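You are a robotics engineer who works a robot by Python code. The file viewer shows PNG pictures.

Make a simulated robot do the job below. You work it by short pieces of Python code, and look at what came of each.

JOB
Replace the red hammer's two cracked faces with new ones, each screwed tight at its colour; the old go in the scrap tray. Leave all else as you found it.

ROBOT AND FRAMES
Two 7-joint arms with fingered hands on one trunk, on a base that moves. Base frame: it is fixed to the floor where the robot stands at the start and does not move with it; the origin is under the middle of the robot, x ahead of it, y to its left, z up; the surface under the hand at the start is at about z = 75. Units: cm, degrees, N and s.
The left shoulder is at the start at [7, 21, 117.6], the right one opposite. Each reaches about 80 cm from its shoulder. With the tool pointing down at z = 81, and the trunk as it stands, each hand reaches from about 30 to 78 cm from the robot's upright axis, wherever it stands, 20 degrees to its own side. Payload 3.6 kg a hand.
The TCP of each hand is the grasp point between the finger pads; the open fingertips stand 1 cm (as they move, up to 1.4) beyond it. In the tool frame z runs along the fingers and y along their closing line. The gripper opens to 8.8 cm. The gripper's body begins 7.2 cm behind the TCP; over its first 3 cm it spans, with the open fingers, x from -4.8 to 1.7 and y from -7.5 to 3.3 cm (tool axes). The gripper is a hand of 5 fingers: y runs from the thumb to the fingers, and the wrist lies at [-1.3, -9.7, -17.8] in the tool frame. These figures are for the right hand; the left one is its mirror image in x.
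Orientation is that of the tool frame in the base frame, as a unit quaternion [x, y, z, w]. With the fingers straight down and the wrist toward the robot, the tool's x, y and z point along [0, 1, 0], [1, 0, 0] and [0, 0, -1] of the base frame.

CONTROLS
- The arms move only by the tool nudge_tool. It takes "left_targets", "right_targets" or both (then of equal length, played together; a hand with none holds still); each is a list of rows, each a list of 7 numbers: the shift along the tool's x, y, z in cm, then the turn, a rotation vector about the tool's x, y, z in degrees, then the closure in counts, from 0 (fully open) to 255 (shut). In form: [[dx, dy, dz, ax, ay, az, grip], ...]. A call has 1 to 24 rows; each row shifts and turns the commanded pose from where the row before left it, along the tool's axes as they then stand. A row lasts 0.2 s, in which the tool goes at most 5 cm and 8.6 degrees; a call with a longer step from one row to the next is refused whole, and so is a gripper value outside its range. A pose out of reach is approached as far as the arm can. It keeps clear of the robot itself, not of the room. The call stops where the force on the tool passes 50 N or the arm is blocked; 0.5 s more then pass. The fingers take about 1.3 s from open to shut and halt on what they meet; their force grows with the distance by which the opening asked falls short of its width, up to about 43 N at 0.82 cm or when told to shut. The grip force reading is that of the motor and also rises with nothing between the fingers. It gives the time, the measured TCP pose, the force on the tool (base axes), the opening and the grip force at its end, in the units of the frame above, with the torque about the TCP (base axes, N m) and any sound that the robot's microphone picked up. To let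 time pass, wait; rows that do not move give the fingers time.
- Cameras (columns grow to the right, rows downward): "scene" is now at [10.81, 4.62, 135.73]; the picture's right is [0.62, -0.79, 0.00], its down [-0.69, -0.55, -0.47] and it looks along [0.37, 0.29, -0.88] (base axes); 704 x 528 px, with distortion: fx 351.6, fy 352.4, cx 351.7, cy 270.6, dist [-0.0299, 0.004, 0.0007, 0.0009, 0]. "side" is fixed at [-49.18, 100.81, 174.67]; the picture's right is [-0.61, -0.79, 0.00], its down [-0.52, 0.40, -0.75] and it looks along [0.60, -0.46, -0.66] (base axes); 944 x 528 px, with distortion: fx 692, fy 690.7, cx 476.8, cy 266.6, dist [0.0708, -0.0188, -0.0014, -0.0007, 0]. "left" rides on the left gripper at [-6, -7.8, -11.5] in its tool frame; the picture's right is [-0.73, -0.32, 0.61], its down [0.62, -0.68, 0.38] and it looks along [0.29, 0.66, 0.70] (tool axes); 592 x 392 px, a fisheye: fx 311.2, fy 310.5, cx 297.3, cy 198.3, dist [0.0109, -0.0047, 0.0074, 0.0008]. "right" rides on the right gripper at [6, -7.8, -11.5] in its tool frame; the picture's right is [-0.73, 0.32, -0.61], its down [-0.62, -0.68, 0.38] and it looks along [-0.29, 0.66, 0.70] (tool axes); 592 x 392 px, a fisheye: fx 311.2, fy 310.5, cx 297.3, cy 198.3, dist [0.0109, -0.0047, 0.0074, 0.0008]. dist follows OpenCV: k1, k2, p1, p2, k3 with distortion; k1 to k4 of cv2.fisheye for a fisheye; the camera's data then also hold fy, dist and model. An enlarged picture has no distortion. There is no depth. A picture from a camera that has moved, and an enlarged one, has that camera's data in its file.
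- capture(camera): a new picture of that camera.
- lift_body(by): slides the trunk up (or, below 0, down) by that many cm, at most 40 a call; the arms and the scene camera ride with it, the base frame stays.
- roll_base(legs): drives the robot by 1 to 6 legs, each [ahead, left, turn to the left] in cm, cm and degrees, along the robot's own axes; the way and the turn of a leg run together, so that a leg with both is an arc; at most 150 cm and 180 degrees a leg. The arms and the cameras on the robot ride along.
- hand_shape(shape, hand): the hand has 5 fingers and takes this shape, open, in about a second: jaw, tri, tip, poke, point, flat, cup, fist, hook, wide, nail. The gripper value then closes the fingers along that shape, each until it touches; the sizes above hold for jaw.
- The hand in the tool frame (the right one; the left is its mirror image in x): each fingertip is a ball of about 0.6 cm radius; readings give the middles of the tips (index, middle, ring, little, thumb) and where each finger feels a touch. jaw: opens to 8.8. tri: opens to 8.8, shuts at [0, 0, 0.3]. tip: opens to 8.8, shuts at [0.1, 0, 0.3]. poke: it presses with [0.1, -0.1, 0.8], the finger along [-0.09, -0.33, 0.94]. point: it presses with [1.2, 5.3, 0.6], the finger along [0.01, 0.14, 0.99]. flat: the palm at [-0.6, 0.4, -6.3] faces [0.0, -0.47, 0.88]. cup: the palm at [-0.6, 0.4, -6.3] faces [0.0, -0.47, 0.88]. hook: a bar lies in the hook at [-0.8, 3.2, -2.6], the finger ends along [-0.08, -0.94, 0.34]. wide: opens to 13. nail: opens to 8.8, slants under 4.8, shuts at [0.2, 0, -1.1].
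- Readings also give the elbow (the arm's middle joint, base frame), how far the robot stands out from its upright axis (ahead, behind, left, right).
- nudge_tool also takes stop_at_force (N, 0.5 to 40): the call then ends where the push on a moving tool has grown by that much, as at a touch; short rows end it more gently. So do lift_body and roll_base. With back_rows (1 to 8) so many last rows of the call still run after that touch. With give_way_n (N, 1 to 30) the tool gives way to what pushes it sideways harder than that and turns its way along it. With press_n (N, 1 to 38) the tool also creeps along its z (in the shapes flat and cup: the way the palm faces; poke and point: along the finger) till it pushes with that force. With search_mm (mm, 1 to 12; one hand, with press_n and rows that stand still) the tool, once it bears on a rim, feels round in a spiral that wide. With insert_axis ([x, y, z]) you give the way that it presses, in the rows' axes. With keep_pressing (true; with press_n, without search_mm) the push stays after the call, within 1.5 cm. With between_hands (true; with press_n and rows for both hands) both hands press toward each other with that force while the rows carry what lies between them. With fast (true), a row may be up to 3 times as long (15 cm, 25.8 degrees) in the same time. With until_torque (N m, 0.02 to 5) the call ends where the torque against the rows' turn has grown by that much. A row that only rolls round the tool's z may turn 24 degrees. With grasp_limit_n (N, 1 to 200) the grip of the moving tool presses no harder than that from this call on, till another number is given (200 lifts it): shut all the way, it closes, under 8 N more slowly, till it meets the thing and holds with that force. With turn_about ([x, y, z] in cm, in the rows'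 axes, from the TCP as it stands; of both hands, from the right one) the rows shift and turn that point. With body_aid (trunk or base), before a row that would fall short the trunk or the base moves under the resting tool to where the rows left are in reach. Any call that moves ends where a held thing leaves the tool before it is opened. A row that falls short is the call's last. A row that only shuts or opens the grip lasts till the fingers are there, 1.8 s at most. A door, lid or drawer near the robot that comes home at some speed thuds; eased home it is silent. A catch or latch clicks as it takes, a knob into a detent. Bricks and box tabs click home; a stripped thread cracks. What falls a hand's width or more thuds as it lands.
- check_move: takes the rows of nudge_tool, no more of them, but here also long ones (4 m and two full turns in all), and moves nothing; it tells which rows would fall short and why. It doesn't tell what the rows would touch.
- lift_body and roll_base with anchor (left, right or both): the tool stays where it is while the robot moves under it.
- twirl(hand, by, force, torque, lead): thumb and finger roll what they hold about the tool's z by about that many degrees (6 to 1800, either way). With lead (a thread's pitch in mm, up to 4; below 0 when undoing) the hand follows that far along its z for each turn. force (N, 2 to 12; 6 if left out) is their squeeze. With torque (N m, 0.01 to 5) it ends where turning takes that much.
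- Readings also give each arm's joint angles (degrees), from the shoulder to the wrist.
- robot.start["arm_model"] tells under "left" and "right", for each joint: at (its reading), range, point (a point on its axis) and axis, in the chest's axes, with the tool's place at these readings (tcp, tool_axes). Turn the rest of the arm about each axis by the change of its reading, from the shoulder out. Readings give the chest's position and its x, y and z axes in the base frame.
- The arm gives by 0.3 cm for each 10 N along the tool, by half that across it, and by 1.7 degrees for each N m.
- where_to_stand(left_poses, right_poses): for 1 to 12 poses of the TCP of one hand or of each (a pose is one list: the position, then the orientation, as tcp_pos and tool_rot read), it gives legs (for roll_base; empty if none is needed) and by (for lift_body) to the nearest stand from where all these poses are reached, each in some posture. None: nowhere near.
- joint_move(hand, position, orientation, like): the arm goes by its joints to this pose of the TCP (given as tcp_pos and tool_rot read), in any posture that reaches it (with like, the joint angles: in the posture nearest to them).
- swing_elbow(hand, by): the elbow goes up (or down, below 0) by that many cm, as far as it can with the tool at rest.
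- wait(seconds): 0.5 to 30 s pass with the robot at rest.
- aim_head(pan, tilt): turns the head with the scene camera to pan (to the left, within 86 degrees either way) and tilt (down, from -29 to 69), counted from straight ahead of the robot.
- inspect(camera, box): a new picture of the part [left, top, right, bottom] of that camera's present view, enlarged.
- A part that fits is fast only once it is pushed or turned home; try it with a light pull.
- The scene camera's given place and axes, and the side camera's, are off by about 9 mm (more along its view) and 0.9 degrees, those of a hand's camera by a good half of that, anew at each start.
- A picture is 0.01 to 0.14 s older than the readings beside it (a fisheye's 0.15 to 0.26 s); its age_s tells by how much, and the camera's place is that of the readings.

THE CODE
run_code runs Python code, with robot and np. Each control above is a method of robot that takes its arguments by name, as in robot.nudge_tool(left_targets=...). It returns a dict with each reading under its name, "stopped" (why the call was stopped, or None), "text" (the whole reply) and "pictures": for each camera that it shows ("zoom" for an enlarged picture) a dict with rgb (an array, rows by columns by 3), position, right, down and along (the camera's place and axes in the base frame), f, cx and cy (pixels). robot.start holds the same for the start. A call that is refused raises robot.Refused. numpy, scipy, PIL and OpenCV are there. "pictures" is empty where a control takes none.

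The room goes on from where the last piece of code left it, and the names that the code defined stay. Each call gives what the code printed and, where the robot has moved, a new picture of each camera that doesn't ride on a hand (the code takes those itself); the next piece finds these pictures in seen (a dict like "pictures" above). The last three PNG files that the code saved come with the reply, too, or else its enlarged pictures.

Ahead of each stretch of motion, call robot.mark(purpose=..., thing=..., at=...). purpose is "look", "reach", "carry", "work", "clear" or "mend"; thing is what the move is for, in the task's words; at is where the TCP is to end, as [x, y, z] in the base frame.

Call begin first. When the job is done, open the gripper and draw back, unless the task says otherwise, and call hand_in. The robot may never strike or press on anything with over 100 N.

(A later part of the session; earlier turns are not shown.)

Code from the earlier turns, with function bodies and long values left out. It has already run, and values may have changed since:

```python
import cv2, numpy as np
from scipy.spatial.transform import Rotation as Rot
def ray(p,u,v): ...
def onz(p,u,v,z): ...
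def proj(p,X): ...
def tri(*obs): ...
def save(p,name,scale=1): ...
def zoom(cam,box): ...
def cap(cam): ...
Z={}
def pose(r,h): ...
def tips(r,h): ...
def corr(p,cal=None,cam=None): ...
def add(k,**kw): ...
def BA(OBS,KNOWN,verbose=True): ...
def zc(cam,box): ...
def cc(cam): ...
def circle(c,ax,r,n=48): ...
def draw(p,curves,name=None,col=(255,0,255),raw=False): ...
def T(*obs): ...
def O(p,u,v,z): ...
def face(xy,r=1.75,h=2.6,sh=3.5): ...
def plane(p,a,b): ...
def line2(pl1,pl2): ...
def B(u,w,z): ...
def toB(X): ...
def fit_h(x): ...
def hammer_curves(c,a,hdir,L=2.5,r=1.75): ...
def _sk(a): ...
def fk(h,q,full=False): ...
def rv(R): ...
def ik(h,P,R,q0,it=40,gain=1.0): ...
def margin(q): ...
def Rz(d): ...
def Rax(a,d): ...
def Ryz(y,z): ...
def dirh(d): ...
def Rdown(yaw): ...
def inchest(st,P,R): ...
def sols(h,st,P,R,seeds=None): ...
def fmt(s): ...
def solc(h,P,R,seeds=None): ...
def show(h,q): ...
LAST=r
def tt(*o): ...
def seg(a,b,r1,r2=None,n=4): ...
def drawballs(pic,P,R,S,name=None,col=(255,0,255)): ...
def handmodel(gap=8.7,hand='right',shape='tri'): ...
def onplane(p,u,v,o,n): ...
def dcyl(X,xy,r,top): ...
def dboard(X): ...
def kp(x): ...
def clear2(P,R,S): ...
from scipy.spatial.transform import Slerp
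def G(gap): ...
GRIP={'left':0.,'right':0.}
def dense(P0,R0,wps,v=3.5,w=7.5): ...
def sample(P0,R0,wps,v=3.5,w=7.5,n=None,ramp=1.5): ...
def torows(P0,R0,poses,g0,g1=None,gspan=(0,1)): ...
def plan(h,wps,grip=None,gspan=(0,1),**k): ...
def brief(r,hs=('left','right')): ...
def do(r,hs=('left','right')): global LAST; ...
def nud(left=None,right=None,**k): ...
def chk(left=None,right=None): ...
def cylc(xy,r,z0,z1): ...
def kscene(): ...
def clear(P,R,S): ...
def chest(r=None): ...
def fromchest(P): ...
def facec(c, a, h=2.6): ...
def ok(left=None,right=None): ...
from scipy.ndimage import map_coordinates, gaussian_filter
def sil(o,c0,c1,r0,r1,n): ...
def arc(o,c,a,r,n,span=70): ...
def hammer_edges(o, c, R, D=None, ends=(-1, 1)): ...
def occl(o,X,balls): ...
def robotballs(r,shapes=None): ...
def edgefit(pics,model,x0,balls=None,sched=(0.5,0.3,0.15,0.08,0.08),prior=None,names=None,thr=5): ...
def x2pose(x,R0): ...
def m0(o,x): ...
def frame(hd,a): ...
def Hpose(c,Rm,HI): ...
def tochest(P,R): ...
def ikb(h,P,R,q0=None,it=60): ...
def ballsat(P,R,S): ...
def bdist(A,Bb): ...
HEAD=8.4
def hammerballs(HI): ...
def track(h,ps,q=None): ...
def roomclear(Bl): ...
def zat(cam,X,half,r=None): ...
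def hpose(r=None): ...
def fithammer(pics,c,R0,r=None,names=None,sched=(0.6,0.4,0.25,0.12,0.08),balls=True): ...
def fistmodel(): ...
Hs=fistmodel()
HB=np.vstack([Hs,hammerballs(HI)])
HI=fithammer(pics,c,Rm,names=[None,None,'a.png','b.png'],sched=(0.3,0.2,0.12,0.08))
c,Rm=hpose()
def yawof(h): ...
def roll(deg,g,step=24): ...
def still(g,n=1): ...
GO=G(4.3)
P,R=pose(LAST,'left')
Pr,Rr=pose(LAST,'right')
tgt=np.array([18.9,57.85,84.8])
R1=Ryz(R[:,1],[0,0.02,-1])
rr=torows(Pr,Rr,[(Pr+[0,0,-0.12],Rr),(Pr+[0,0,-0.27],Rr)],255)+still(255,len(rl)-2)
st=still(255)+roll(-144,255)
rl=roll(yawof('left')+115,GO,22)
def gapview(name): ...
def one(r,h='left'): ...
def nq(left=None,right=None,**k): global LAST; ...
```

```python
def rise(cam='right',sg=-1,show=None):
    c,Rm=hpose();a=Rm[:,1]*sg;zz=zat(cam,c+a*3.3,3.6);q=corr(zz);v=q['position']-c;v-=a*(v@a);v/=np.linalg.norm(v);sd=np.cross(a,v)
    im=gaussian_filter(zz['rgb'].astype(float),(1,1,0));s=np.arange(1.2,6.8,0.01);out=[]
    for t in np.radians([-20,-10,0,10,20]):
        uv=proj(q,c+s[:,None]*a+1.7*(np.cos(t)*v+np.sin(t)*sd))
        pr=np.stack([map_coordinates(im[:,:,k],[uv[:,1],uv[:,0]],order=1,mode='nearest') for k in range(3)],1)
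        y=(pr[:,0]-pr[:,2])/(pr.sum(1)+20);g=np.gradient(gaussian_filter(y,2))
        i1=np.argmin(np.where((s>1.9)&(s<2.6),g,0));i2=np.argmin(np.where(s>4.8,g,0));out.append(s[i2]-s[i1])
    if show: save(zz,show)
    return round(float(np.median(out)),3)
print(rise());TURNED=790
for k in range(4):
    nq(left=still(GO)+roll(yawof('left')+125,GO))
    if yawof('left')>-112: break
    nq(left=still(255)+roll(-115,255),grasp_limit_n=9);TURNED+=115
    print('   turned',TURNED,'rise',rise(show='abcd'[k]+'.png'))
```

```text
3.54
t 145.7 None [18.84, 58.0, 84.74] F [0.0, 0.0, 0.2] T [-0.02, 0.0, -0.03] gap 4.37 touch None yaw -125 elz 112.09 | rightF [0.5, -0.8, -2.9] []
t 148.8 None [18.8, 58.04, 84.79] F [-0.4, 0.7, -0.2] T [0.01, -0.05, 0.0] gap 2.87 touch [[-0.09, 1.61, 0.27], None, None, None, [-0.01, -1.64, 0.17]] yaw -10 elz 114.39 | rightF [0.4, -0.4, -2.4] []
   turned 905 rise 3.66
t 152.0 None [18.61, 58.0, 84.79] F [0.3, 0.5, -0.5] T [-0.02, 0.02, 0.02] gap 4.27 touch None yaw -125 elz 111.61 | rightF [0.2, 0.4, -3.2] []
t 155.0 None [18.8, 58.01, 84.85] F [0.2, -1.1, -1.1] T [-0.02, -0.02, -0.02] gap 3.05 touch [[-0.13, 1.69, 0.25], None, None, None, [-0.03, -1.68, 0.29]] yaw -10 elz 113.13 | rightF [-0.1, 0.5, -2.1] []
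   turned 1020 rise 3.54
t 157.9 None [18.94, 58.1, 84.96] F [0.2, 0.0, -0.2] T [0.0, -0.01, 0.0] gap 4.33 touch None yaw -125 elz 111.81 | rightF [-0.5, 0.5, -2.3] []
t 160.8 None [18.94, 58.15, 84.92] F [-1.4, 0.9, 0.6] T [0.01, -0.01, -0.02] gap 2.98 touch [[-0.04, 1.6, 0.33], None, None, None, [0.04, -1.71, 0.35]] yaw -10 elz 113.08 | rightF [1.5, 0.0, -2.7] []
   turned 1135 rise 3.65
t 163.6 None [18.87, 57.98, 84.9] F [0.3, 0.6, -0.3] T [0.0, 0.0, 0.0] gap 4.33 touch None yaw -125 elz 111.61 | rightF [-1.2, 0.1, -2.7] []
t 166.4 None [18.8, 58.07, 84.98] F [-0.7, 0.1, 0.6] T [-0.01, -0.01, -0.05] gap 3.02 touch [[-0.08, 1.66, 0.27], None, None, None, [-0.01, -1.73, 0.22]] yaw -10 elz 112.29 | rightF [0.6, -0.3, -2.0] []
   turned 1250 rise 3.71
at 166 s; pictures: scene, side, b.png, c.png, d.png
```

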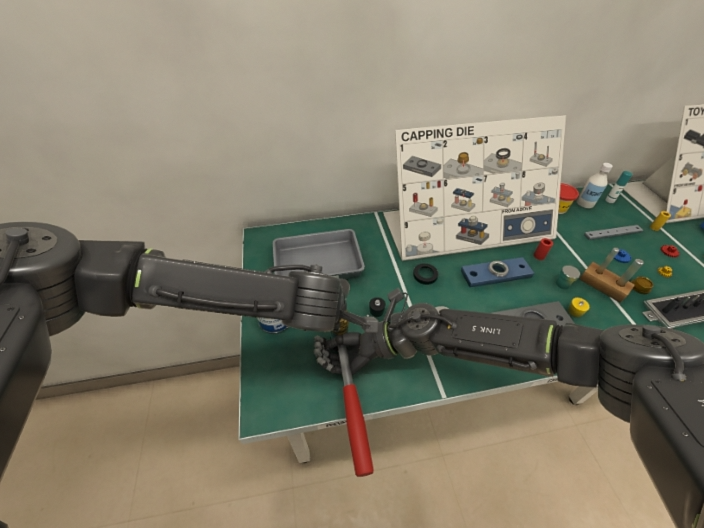

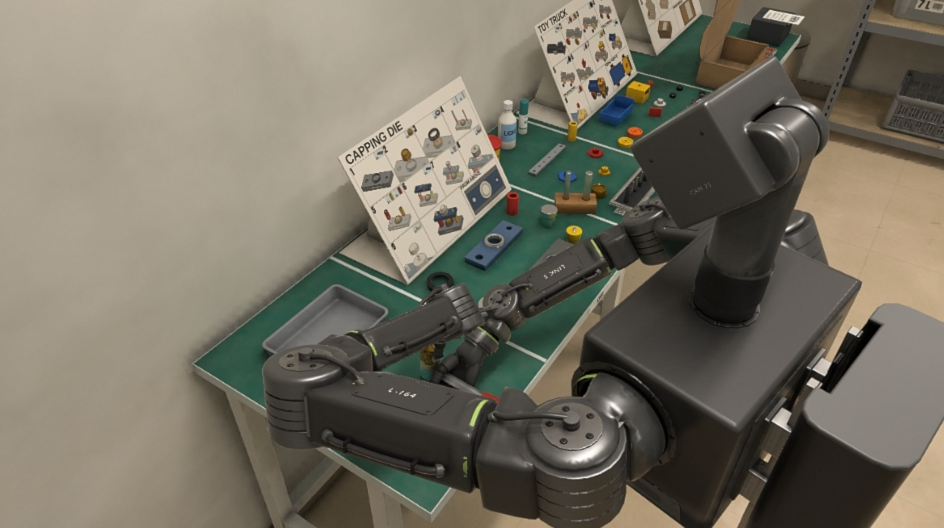

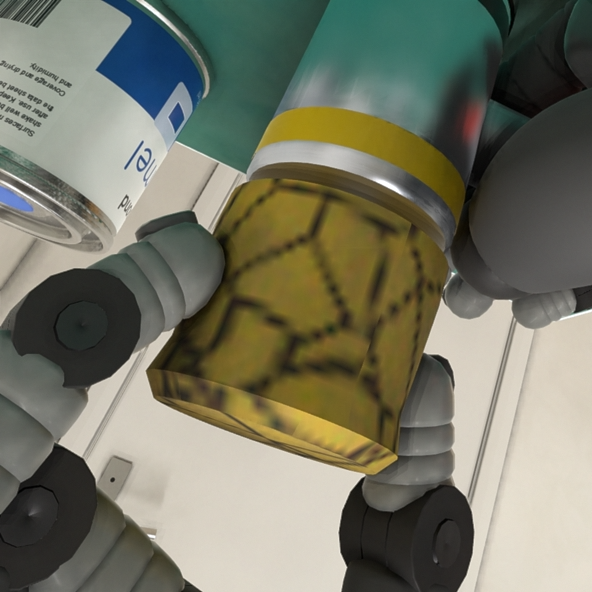

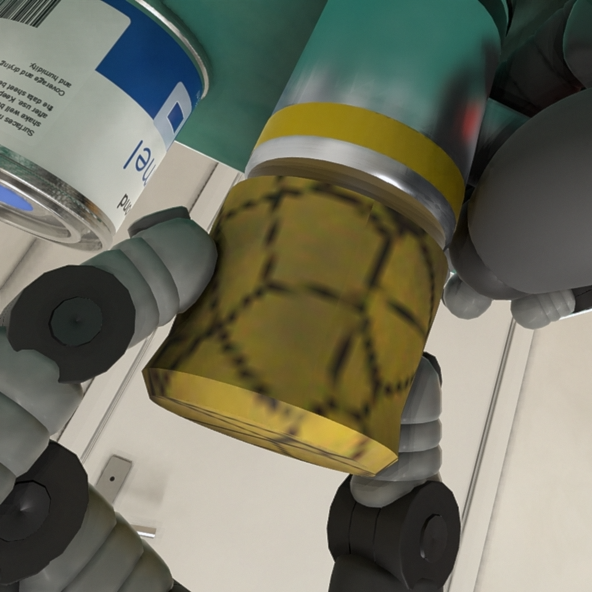

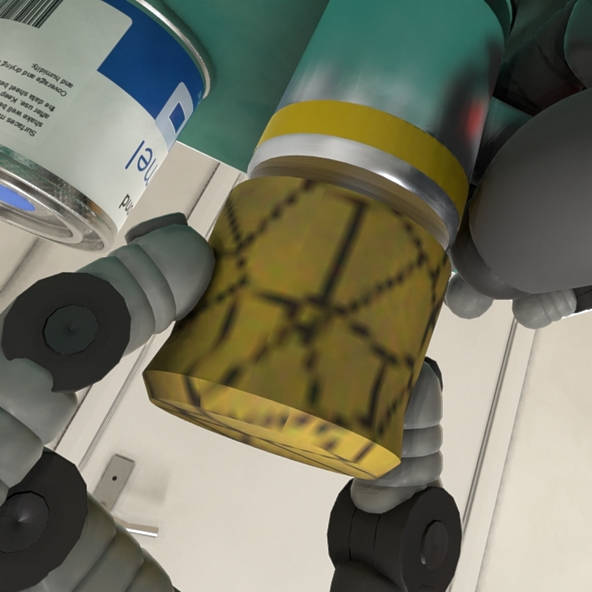

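```python
robot.mark(purpose='work',thing='cracked yellow face',at=LAST['left_tcp_pos'])
r=nq(left=[[0,0,-0.15,0,0,0,255]]*3,stop_at_force=3);print(r.get('left_mean force'));print(rise(show='a.png'))
```

```text
t 167.8 stopped in row 3 (left hand): the force on the tool changed by as much as was asked; the commanded pose now lies on the row's line, as far along as the tool got [18.76, 57.84, 85.04] F [0.0, 0.6, -1.2] T [-0.01, 0.03, -0.01] gap 2.99 touch [[-0.13, 1.7, 0.33], None, None, None, [-0.12, -1.6, 0.34]] yaw -10 elz 112.64 | rightF [-0.1, -1.3, -3.4] []
None
3.84
at 168 s; pictures: scene, side, a.png
```

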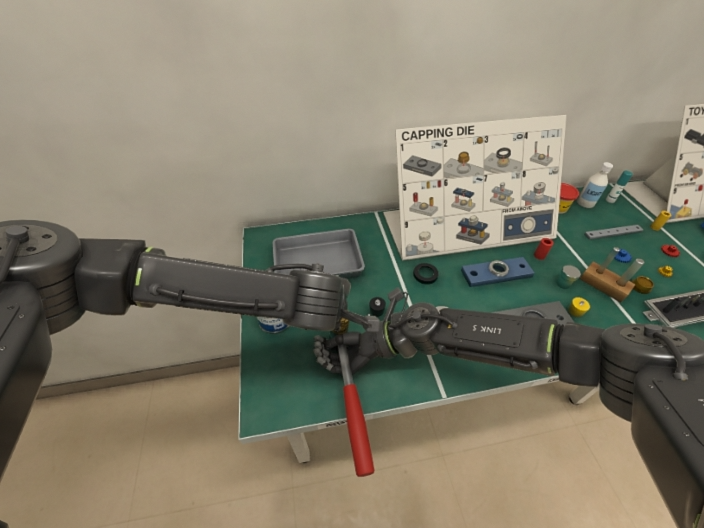

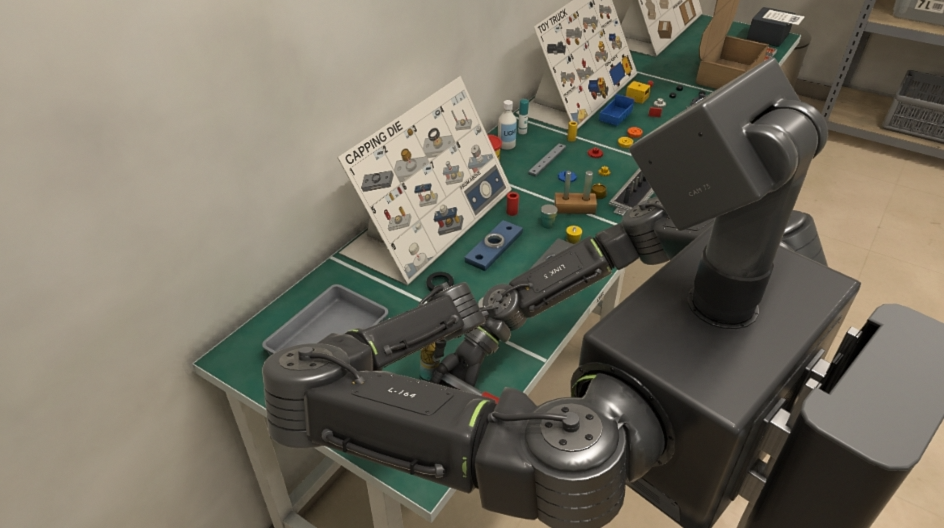

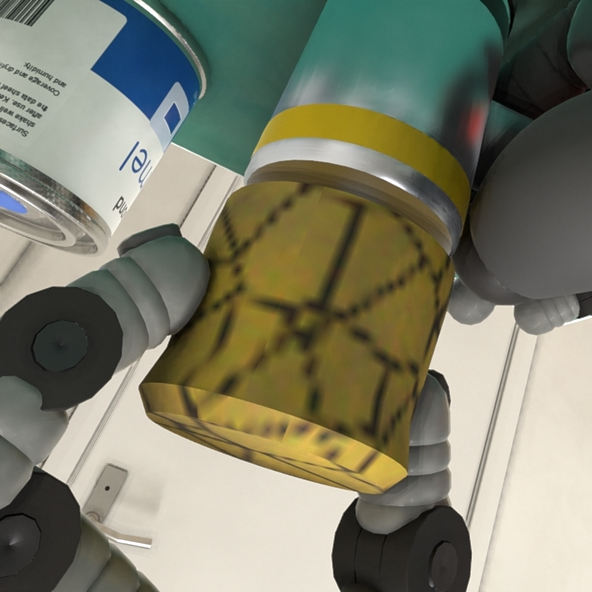

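```python
robot.mark(purpose='work',thing='cracked yellow face',at=LAST['left_tcp_pos'])
for k in range(3):
    nq(left=still(GO)+roll(yawof('left')+125,GO))
    if yawof('left')>-112: break
    nq(left=still(255)+roll(-115,255),grasp_limit_n=9);TURNED+=115
    print('   turned',TURNED,'rise',rise(show='abcd'[k]+'.png'))
```

```text
t 170.8 None [18.78, 57.92, 85.21] F [0.4, -0.7, 0.5] T [0.0, 0.0, -0.01] gap 4.3 touch None yaw -125 elz 112.1 | rightF [-0.6, 0.3, -2.9] []
t 174.1 None [18.75, 58.05, 85.12] F [0.7, -0.1, 0.5] T [0.01, 0.01, -0.01] gap 3.09 touch [[-0.01, 1.7, 0.3], None, None, None, [-0.14, -1.82, 0.2]] yaw -10 elz 112.53 | rightF [-1.6, 0.6, -2.9] []
   turned 1365 rise 3.76
t 177.0 None [18.87, 57.88, 85.01] F [0.2, 0.6, -0.6] T [0.01, 0.0, -0.01] gap 4.25 touch None yaw -125 elz 111.78 | rightF [-0.1, 0.1, -2.9] []
t 179.8 None [18.92, 57.86, 85.05] F [0.1, 1.7, 0.2] T [0.0, 0.02, 0.0] gap 2.83 touch [[-0.07, 1.58, 0.38], None, None, None, [-0.04, -1.95, 0.24]] yaw -10 elz 112.81 | rightF [-0.7, -0.2, -3.6] []
   turned 1480 rise 3.88
t 182.8 None [18.84, 57.94, 85.13] F [-0.5, 0.1, 0.0] T [0.0, 0.02, 0.01] gap 4.35 touch None yaw -125 elz 111.76 | rightF [-0.7, 0.9, -3.2] []
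t 185.7 None [18.79, 57.95, 85.13] F [0.3, 0.3, -0.1] T [-0.02, 0.0, 0.02] gap 2.72 touch [[-0.05, 1.72, 0.38], None, None, None, [0.08, -1.8, 0.22]] yaw -10 elz 112.81 | rightF [-0.8, -0.4, -3.8] []
   turned 1595 rise 3.82
at 186 s; pictures: scene, side, a.png, b.png, c.png
```

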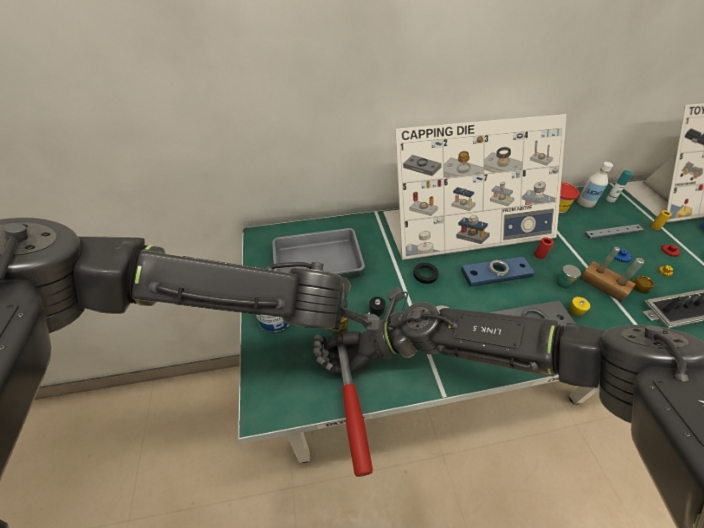

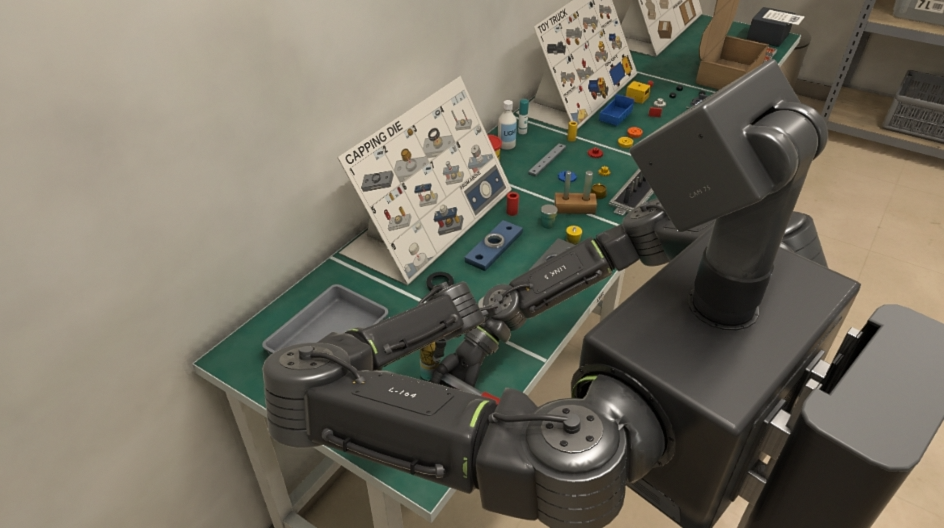

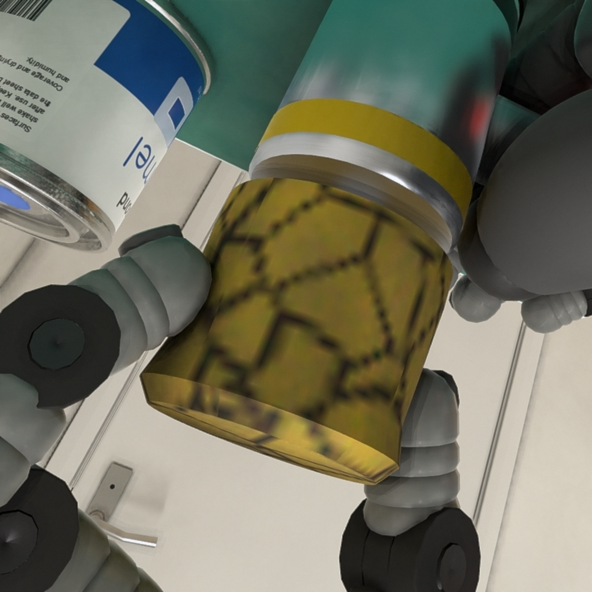

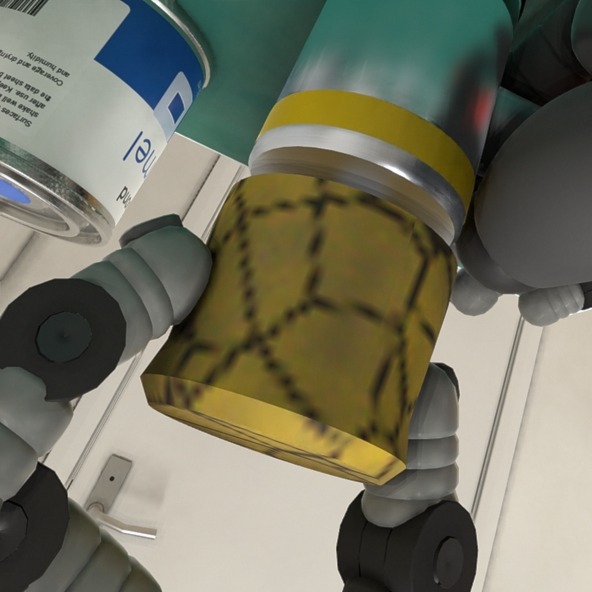

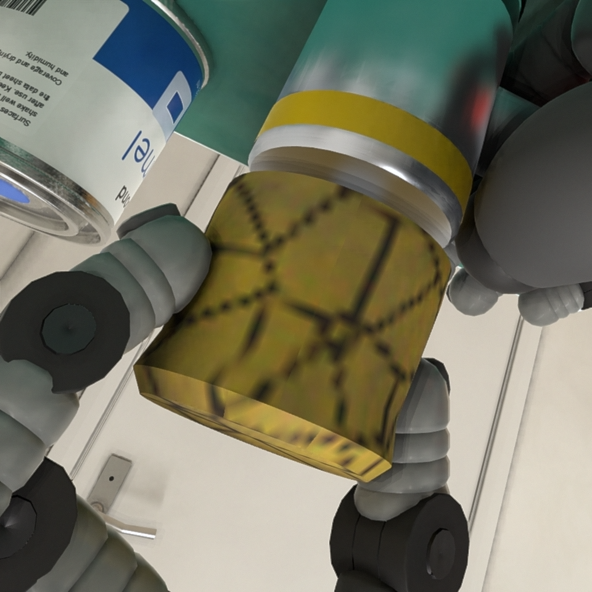

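```python
robot.mark(purpose='work',thing='cracked yellow face',at=list(np.array(LAST['left_tcp_pos'])+[0,0,1.5]))
r=nq(left=[[0,0,-0.2,0,0,0,255]]*2+[[0,0,-0.4,0,0,0,255]]*3,stop_at_force=3);print(rise(show='a.png'))
```

```text
t 187.1 None [18.87, 57.8, 86.67] F [0.5, 0.2, -0.7] T [0.01, 0.0, 0.02] gap 2.73 touch [[-0.02, 1.66, 0.43], None, None, None, [-0.06, -1.78, 0.14]] yaw -10 elz 113.39 | rightF [-0.8, 0.5, -3.2] []
3.73
at 187 s; pictures: scene, side, a.png
```

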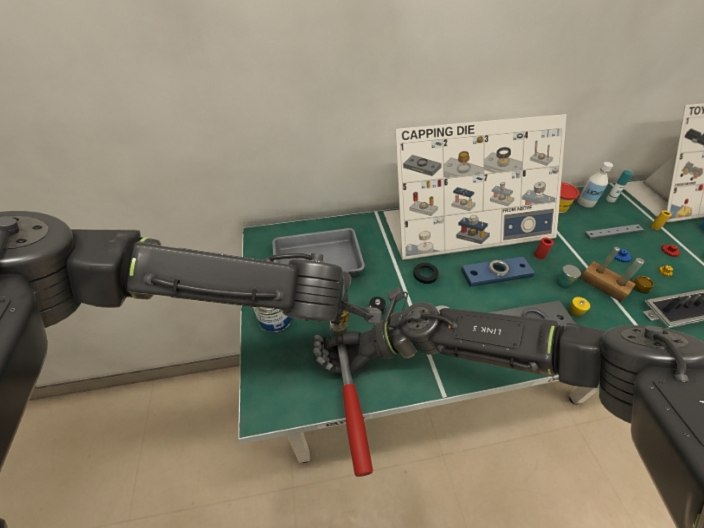

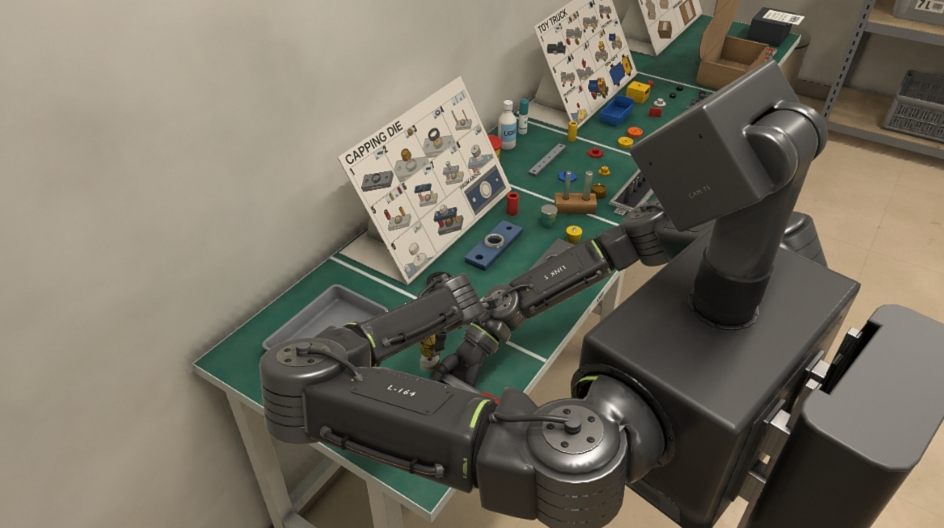

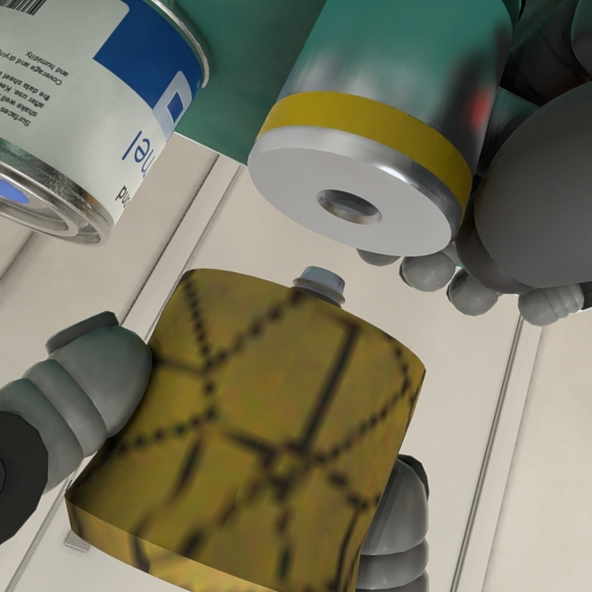

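```python
Z['hole_r']=zat('right',c+[0,0,2.5],3.0)
P,R=pose(LAST,'left')
Rt=Rdown(HEAD-15)@Rax([1,0,0],-15);Pt=B(15,37,78.3)
rl,psl=plan('left',[(P+[0.6,0,3],R),((P+Pt)/2*[1,1,0]+[0,0,89],Rdown(HEAD-12)@Rax([1,0,0],-8)),(Pt+[-0.5,0,4.5],Rt),(Pt,Rt)],v=2.8)
Tf=np.vstack([handmodel(3.4,'left','tip'),[[0,0,0.9,2.0]]])
print(len(rl),np.array([roomclear(ballsat(*a,Tf))[[1,3]] for a in psl]).T)
if ok(left=rl):
    robot.mark(purpose='carry',thing='cracked yellow face',at=list(map(float,Pt)))
    nud(left=rl)
    save(zat('left',Pt,7),'a.png')
```

```text
13 [[10.78 11.34  9.75  8.35  7.32  6.76  6.49  6.38  6.41  6.86  6.81  4.21  3.33]
 [15.67 15.99 13.81 11.81 10.    8.45  7.03  5.86  4.59  2.87  0.42 -2.   -2.  ]]
t 190.2 stopped: None
  left [37.44, 70.44, 78.35] F [-0.5, 0.3, -1.2] T [-0.01, 0.01, -0.03] gap 2.75 gf 9.0 q [70.7, 21.0, -105.0, 55.6, 30.0, -21.4, 69.2] el [-0.01, 83.52, 107.15]
   > left_touch: [[-0.03, 1.76, 0.35], -, -, -, [0.0, -1.79, 0.24]]
   > right_touch: [-, -, -, [-4.25, 1.12, -5.79], [0.25, -1.0, -4.54]]
   > left joints allow a turn about the tool's z of: [40.0, -70.0]
   > robot x, y, heading: [-30.27, 49.03, 8.5]
at 190 s; pictures: scene, side, a.png
```

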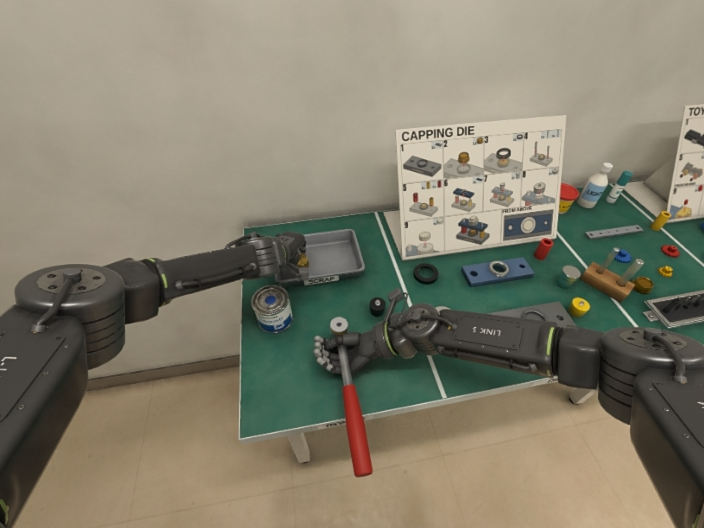

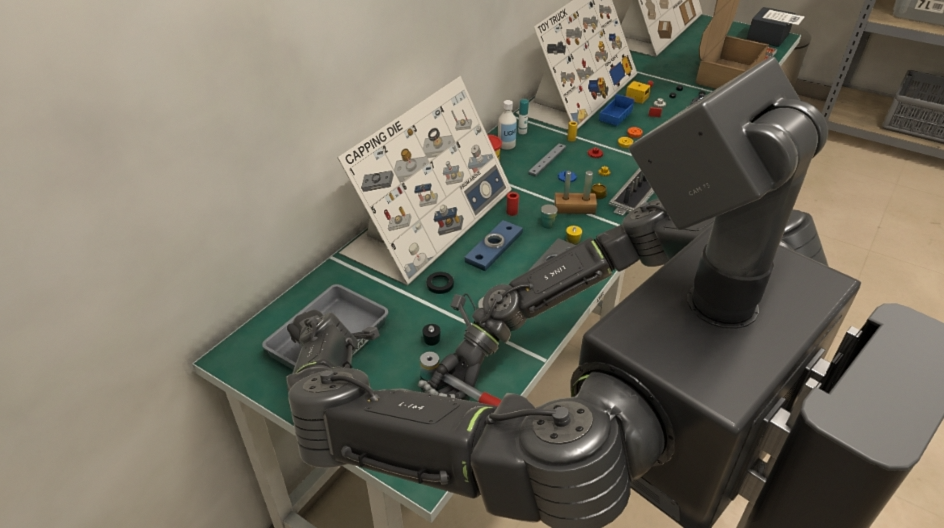

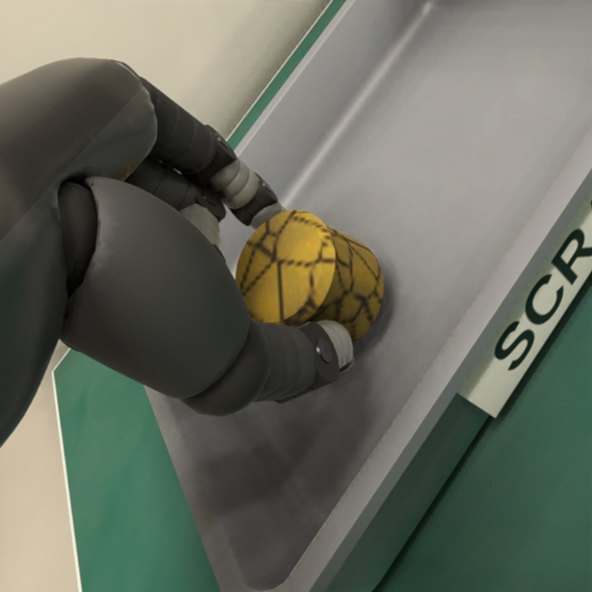

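```python
fw=dirh(HEAD);lf=dirh(HEAD+90);up=np.array([0,0,1.])
def hopose(C,aH,aT,tilt=0,az=0):
    # C: middle of the face; H points along d, T against it; aH,aT: closing line's angle up from forward
    Rr=Rz(az)@Rax(fw,tilt);d=Rr@lf
    yH=Rr@(np.cos(np.radians(aH))*fw+np.sin(np.radians(aH))*up);yT=Rr@(np.cos(np.radians(aT))*fw+np.sin(np.radians(aT))*up)
    return (C-d*0.7,Ryz(yH,d)),(C+d*0.6,Ryz(yT,-d))
Ch=fromchest([47,0,-20])
Ry=Rdown(-12);qy,e=ikb('right',[34.1,8,76.9],Ry,[60,20,-90,80,-130,50,-80]);print('yellow pick',show('right',qy),e)
for aH,aT in[(0,90),(-30,60),(-45,45),(-60,30),(-90,0),(45,-45)]:
  for tilt in(-20,0,20):
    Hh,Th=hopose(Ch,aH,aT,tilt)
    qh=track('right',sample(np.array([34.1,8,90]),Ry,[Hh]),qy)[-1];qt=track('left',sample(*pose(LAST,'left'),[Th]))[-1]
    print(aH,aT,tilt,show('right',qh[0]),round(qh[1],1),'|',show('left',qt[0]),round(qt[1],1))
```

```text
yellow pick [   66    60   -99    63  -119    27  -132] m 40 el    23   -46    -8 1.7404671430534633e-14
0 90 -20 [   35    47   -56   122  -147    26   -80] m 17 el    21   -42   -18 0.0 | [   29    12   -42    58    -0    81    59] m  0 el    23    25   -26 5.0
0 90 0 [   23    43   -50   114  -129     4   -97] m 30 el    18   -40   -21 0.0 | [   34    28   -54    75    -1    70    59] m 11 el    24    33   -22 0.0
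0 90 20 [   -1     6   -13   104   -74    36  -170] m  2 el     9   -24   -31 0.0 | [   50    41   -74    87     3    53    59] m 28 el    27    39   -15 0.0
-30 60 -20 [   61    50   -77   124  -138    41   -46] m 20 el    26   -43   -10 0.0 | [   22    20   -47    75    11    66    75] m 15 el    20    29   -27 0.0
-30 60 0 [   40    50   -64   119  -136    20   -52] m 25 el    22   -43   -16 0.0 | [   30    35   -57    89    14    48    71] m 33 el    21    36   -22 0.0
-30 60 20 [   24    43   -53   111   -57     7  -132] m 33 el    18   -40   -21 0.0 | [   46    47   -73   100    18    30    70] m 44 el    24    41   -15 0.0
-45 45 -20 [   71    49   -84   122  -125    45   -37] m 22 el    28   -42    -7 0.0 | [   22    26   -52    84    22    55    79] m 26 el    19    32   -26 0.0
-45 45 0 [   56    52   -78   119  -123    22   -42] m 25 el    25   -44   -11 0.0 | [   29    39   -59    96    23    36    75] m 45 el    20    38   -21 0.0
-45 45 20 [   40    49   -68   111   -52     7  -117] m 33 el    22   -43   -16 0.0 | [   43    49   -70   107    24    18    75] m 37 el    23    42   -16 0.0
-60 30 -20 [   80    47   -91   119  -109    47   -32] m 25 el    30   -42    -4 0.0 | [   24    32   -58    91    34    45    82] m 36 el    19    35   -24 0.0
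-60 30 0 [   68    52   -87   116  -101    25   -45] m 28 el    27   -44    -8 0.0 | [   28    42   -59   103    31    24    80] m 41 el    20    39   -21 0.0
-60 30 20 [   50    50   -76   110   -48    14  -103] m 34 el    24   -43   -13 0.0 | [   38    49   -64   113    27     3    82] m 31 el    21    42   -16 0.0
-90 0 -20 [   93    41  -103   108   -75    50   -30] m 31 el    32   -39     1 0.0 | [   36    44   -74   104    64    30    85] m 40 el    22    40   -19 0.0
-90 0 0 [   80    48   -96   107   -61    37   -53] m 37 el    29   -42    -4 0.0 | [   24    44   -52   114    41    -3    94] m 30 el    18    41   -21 0.0
-90 0 20 [   64    48   -87   101   -32    34   -88] m 43 el    27   -42   -10 0.0 | [   40    50   -62   122    28   -23   108] m 22 el    22    43   -16 0.0
45 -45 -20 [   64    50   -97   107  -119   -27  -134] m 37 el    26   -43   -10 0.0 | [   36    48   -63   111   118   -10    72] m 33 el    21    42   -17 0.0
45 -45 0 [    7   -16    12    94   -83    73  -172] m  0 el    13   -13   -29 16.5 | [   47    51   -67   119    61   -27   129] m 25 el    23    43   -14 0.0
45 -45 20 [   10   -23    25    81   -75    81  -172] m  0 el    15   -10   -28 20.7 | [   59    47   -70   122    56   -51   136] m 22 el    27    42   -11 0.0
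at 190 s; pictures: none, as the robot has not moved
```

```python
Hh,Th=hopose(Ch,-60,30,0)
P,R=pose(LAST,'left');Tw=(Th[0]+lf*23,Th[1])
GRIP['left']=G(4.7)
rl,psl=plan('left',[(P+[-0.7,0,5],R),(P+[-7,4,15],Slerp([0,1],Rot.from_matrix([R,Tw[1]]))(0.3).as_matrix()),Tw],w=7.5,v=3.2)
print(len(rl),np.min([roomclear(ballsat(*a,Tf[:-1]))[1] for a in psl]),min(bdist(ballsat(*a,Tf),ballsat(*pose(LAST,'right'),HB)) for a in psl))
if ok(left=still(G(4.7))+rl):
    robot.mark(purpose='clear',thing='cracked yellow face',at=list(map(float,Tw[0])))
    nud(left=still(G(4.7))+rl)
    c,Rm=hpose()
    pics=[zat('scene',c+[0,0,2],7),zat('side',c+[0,0,2],6)];Z['hole_c'],Z['hole_s']=pics
    save(pics[0],'a.png');save(pics[1],'b.png');save(zat('scene',B(19,38,76),10),'c.png')
```

```text
16 4.367920417047465 7.457522959123761
t 195.6 stopped: None
  left [13.18, 79.49, 97.45] F [0.4, -0.1, 0.1] T [0.04, 0.03, 0.02] gap 4.72 gf 0.0 q [72.9, 67.6, -119.0, 90.1, 51.0, 67.8, 86.6] el [-17.47, 100.14, 112.21]
   > right_touch: [-, -, -, [-4.2, 1.08, -5.89], [0.29, -1.02, -4.65]]
   > left joints allow a turn about the tool's z of: [20.0, -60.0]
   > robot x, y, heading: [-30.27, 49.03, 8.5]
at 196 s; pictures: scene, side, a.png, b.png, c.png
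```

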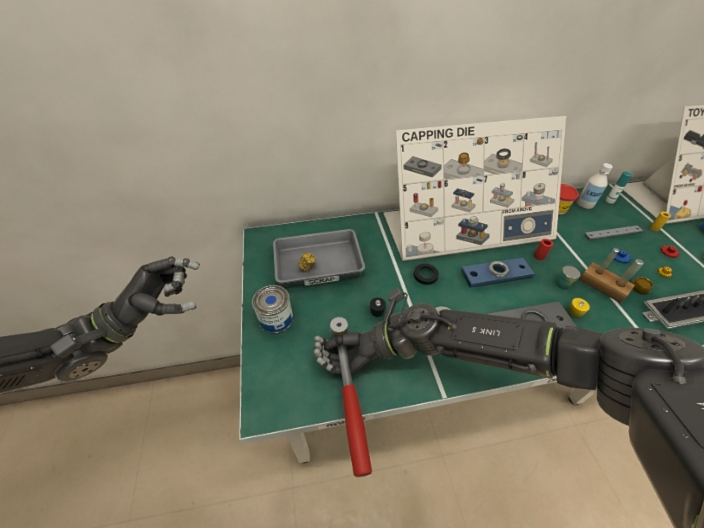

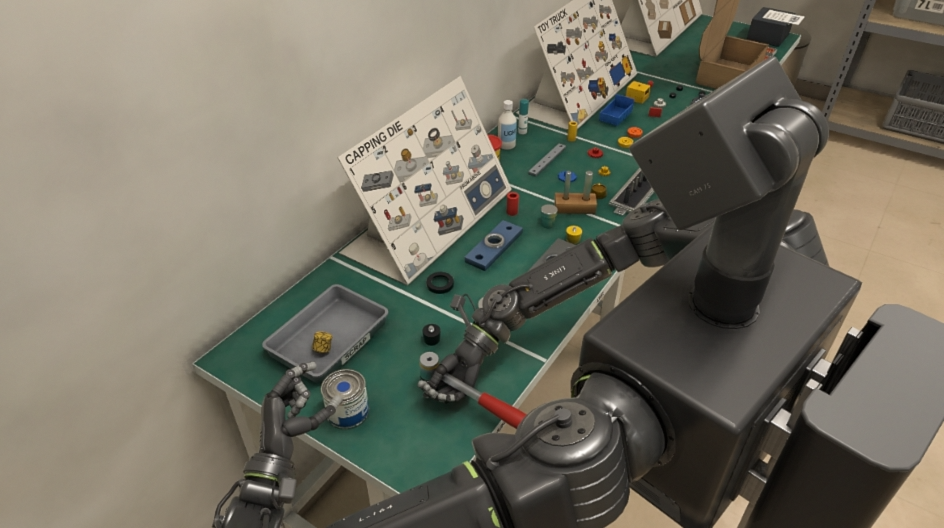

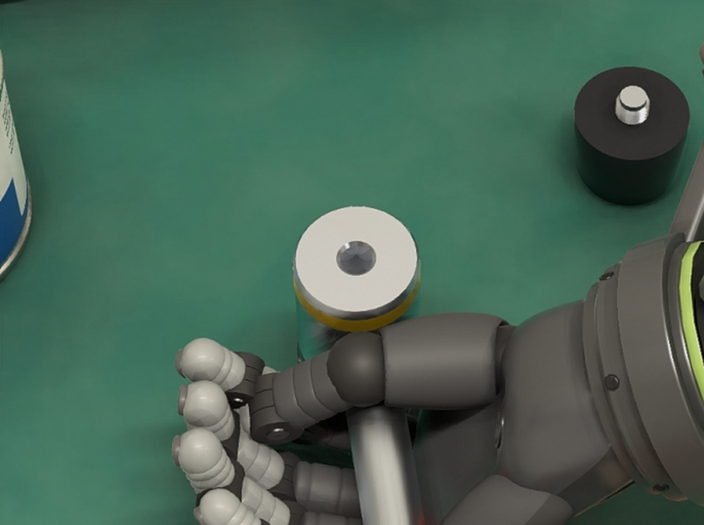

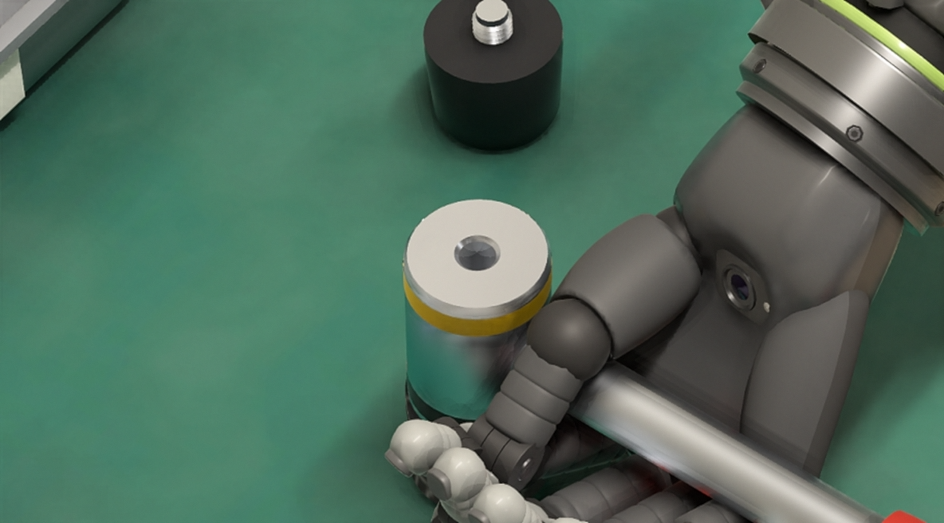

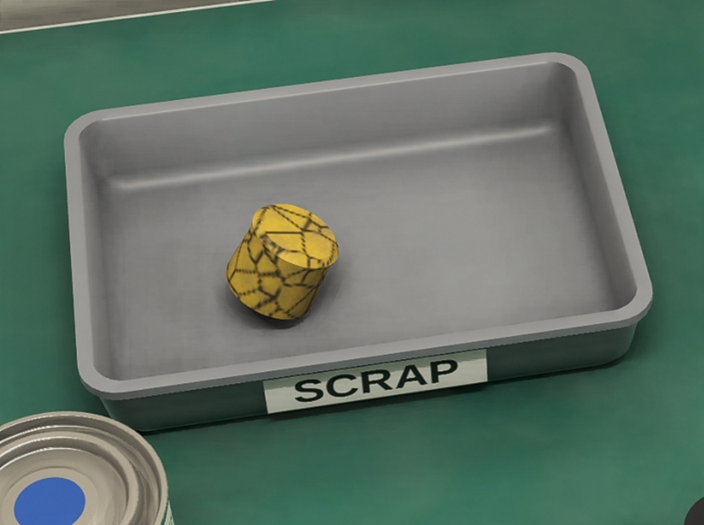

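```python
print(T((Z['hole_c'],356,258),(Z['hole_s'],477,253),(Z['hole_r'],0,0))[0] if False else T((Z['hole_c'],356,258),(Z['hole_s'],477,253)),c-Rm[:,1]*2.45)
HIdroop=(np.array([4.1,1.09,-5.36]),frame(np.array([-0.92,-0.15,0.35]),np.array([-0.37,0.56,-0.74])))
P,R=pose(LAST,'right');Rs=Rdown(7);Ps=B(19.5,13.5,86)
Rmid=Slerp([0,1],Rot.from_matrix([R,Rs]))
rr,psr=plan('right',[(P+[0,0,4],Rmid(0.06).as_matrix()),((P+Ps)/2*[1,1,0]+[0,0,90],Rmid(0.5).as_matrix()),(Ps,Rs)],w=7,ramp=2.5)
print(len(rr))
for hi in(HI,HIdroop): print(np.array([roomclear(ballsat(*a,np.vstack([Hs,hammerballs(hi)]))) for a in psr]).T)
print(ok(right=rr))
```

```text
(array([18.83, 58.08, 82.68]), [0.02, 0.02]) [18.9  58.02 82.69]
22
[[-0.01  2.26  4.73  6.4   7.92  9.32 10.25 10.61 10.95 11.3  11.99 12.71 13.28 13.55 13.66 13.36 12.99 12.53 11.94 11.13 10.6  10.41]
 [ 8.79  8.94  9.23  9.18  9.36  9.71 10.15 10.62 11.06 11.43 11.69 11.84 11.91 11.9  11.8  11.59 11.27 10.85 10.32  9.69  9.27  9.12]
 [ 7.73  7.56  7.7   8.05  8.61  9.29 10.05 10.84 11.61 12.33 12.98 13.17 13.07 13.   12.93 12.84 12.73 12.58 12.38 12.13 11.96 11.89]
 [13.71 13.45 13.23 13.17 13.29 13.53 13.87 14.26 14.68 15.08 15.44 15.75 16.03 16.26 16.43 16.53 16.56 16.51 16.38 16.19 16.05 16.  ]]
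[[-0.34  2.02  4.68  6.57  8.33  9.48 10.28 10.06  9.73  9.39  9.02  8.04  7.04  6.75  6.53  6.39  6.33  6.32  6.37  6.46  6.53  6.55]
 [ 7.32  7.3   7.72  8.26  8.93  9.63 10.28 10.86 11.33 11.66 11.82 11.85 11.78 11.62 11.36 11.   10.57 10.07  9.54  9.    8.7   8.6 ]
 [ 6.31  6.11  6.02  6.36  7.11  8.1   9.22 10.39 11.53 12.6  13.29 13.17 13.07 13.   12.93 12.84 12.73 12.58 12.13 11.43 11.02 10.88]
 [11.19 11.78 12.76 13.59 14.23 14.54 14.88 15.34 15.87 16.43 16.96 17.46 17.93 18.12 18.11 18.07 17.97 17.83 17.64 17.41 17.25 17.19]]
True
at 196 s; pictures: scene, side
```

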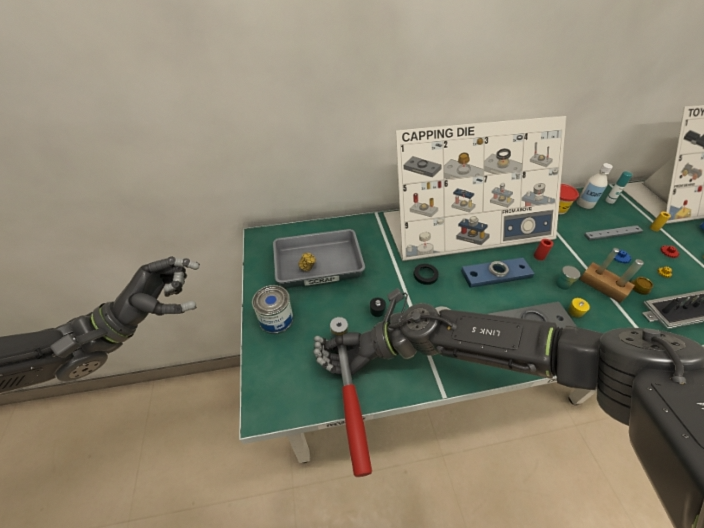

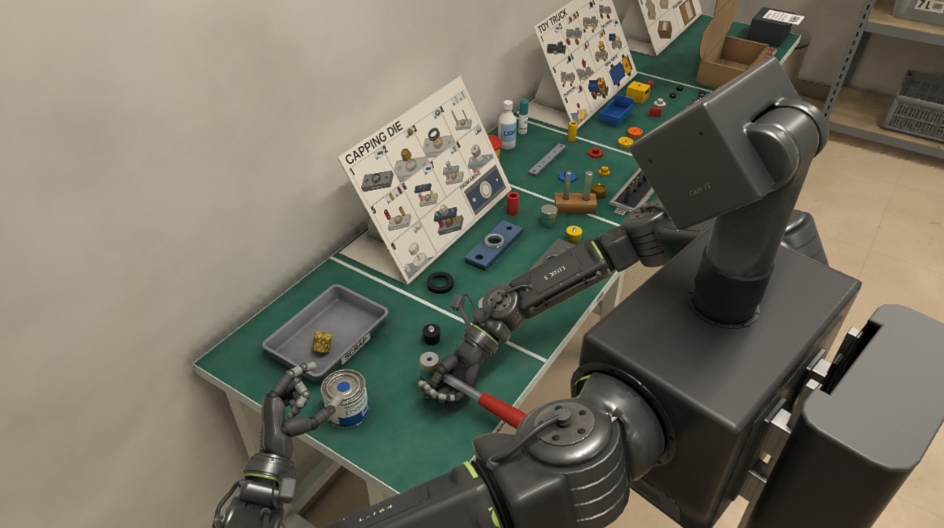

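```python
robot.mark(purpose='carry',thing='red hammer',at=list(map(float,B(19.5,13.5,76.5))))
r=nud(right=rr+still(255,1))
P,R=pose(LAST,'right')
pics=[zat('scene',P+[0,-4,2],13),zat('side',P+[0,-2,2],10),zat('left',P+[0,0,3],10),zc('right',[100,60,440,392])]
save(pics[1],'a.png');save(pics[2],'b.png');save(pics[3],'c.png')
```

```text
t 201.3 stopped: None
  right [16.86, 58.38, 85.89] F [-0.5, -0.1, -4.6] T [0.27, 0.04, -0.05] gap 0.0 gf 43.4 q [97.8, 8.0, -125.0, 106.4, -132.3, 67.5, -61.8] el [10.59, 31.8, 120.27]
   > right_touch: [-, -, -, [-3.95, 0.48, -2.6], [0.04, -0.85, -4.61]]
   > right joints allow a turn about the tool's z of: [90.0, -70.0]
   > robot x, y, heading: [-30.27, 49.03, 8.5]
at 201 s; pictures: scene, side, a.png, b.png, c.png
```

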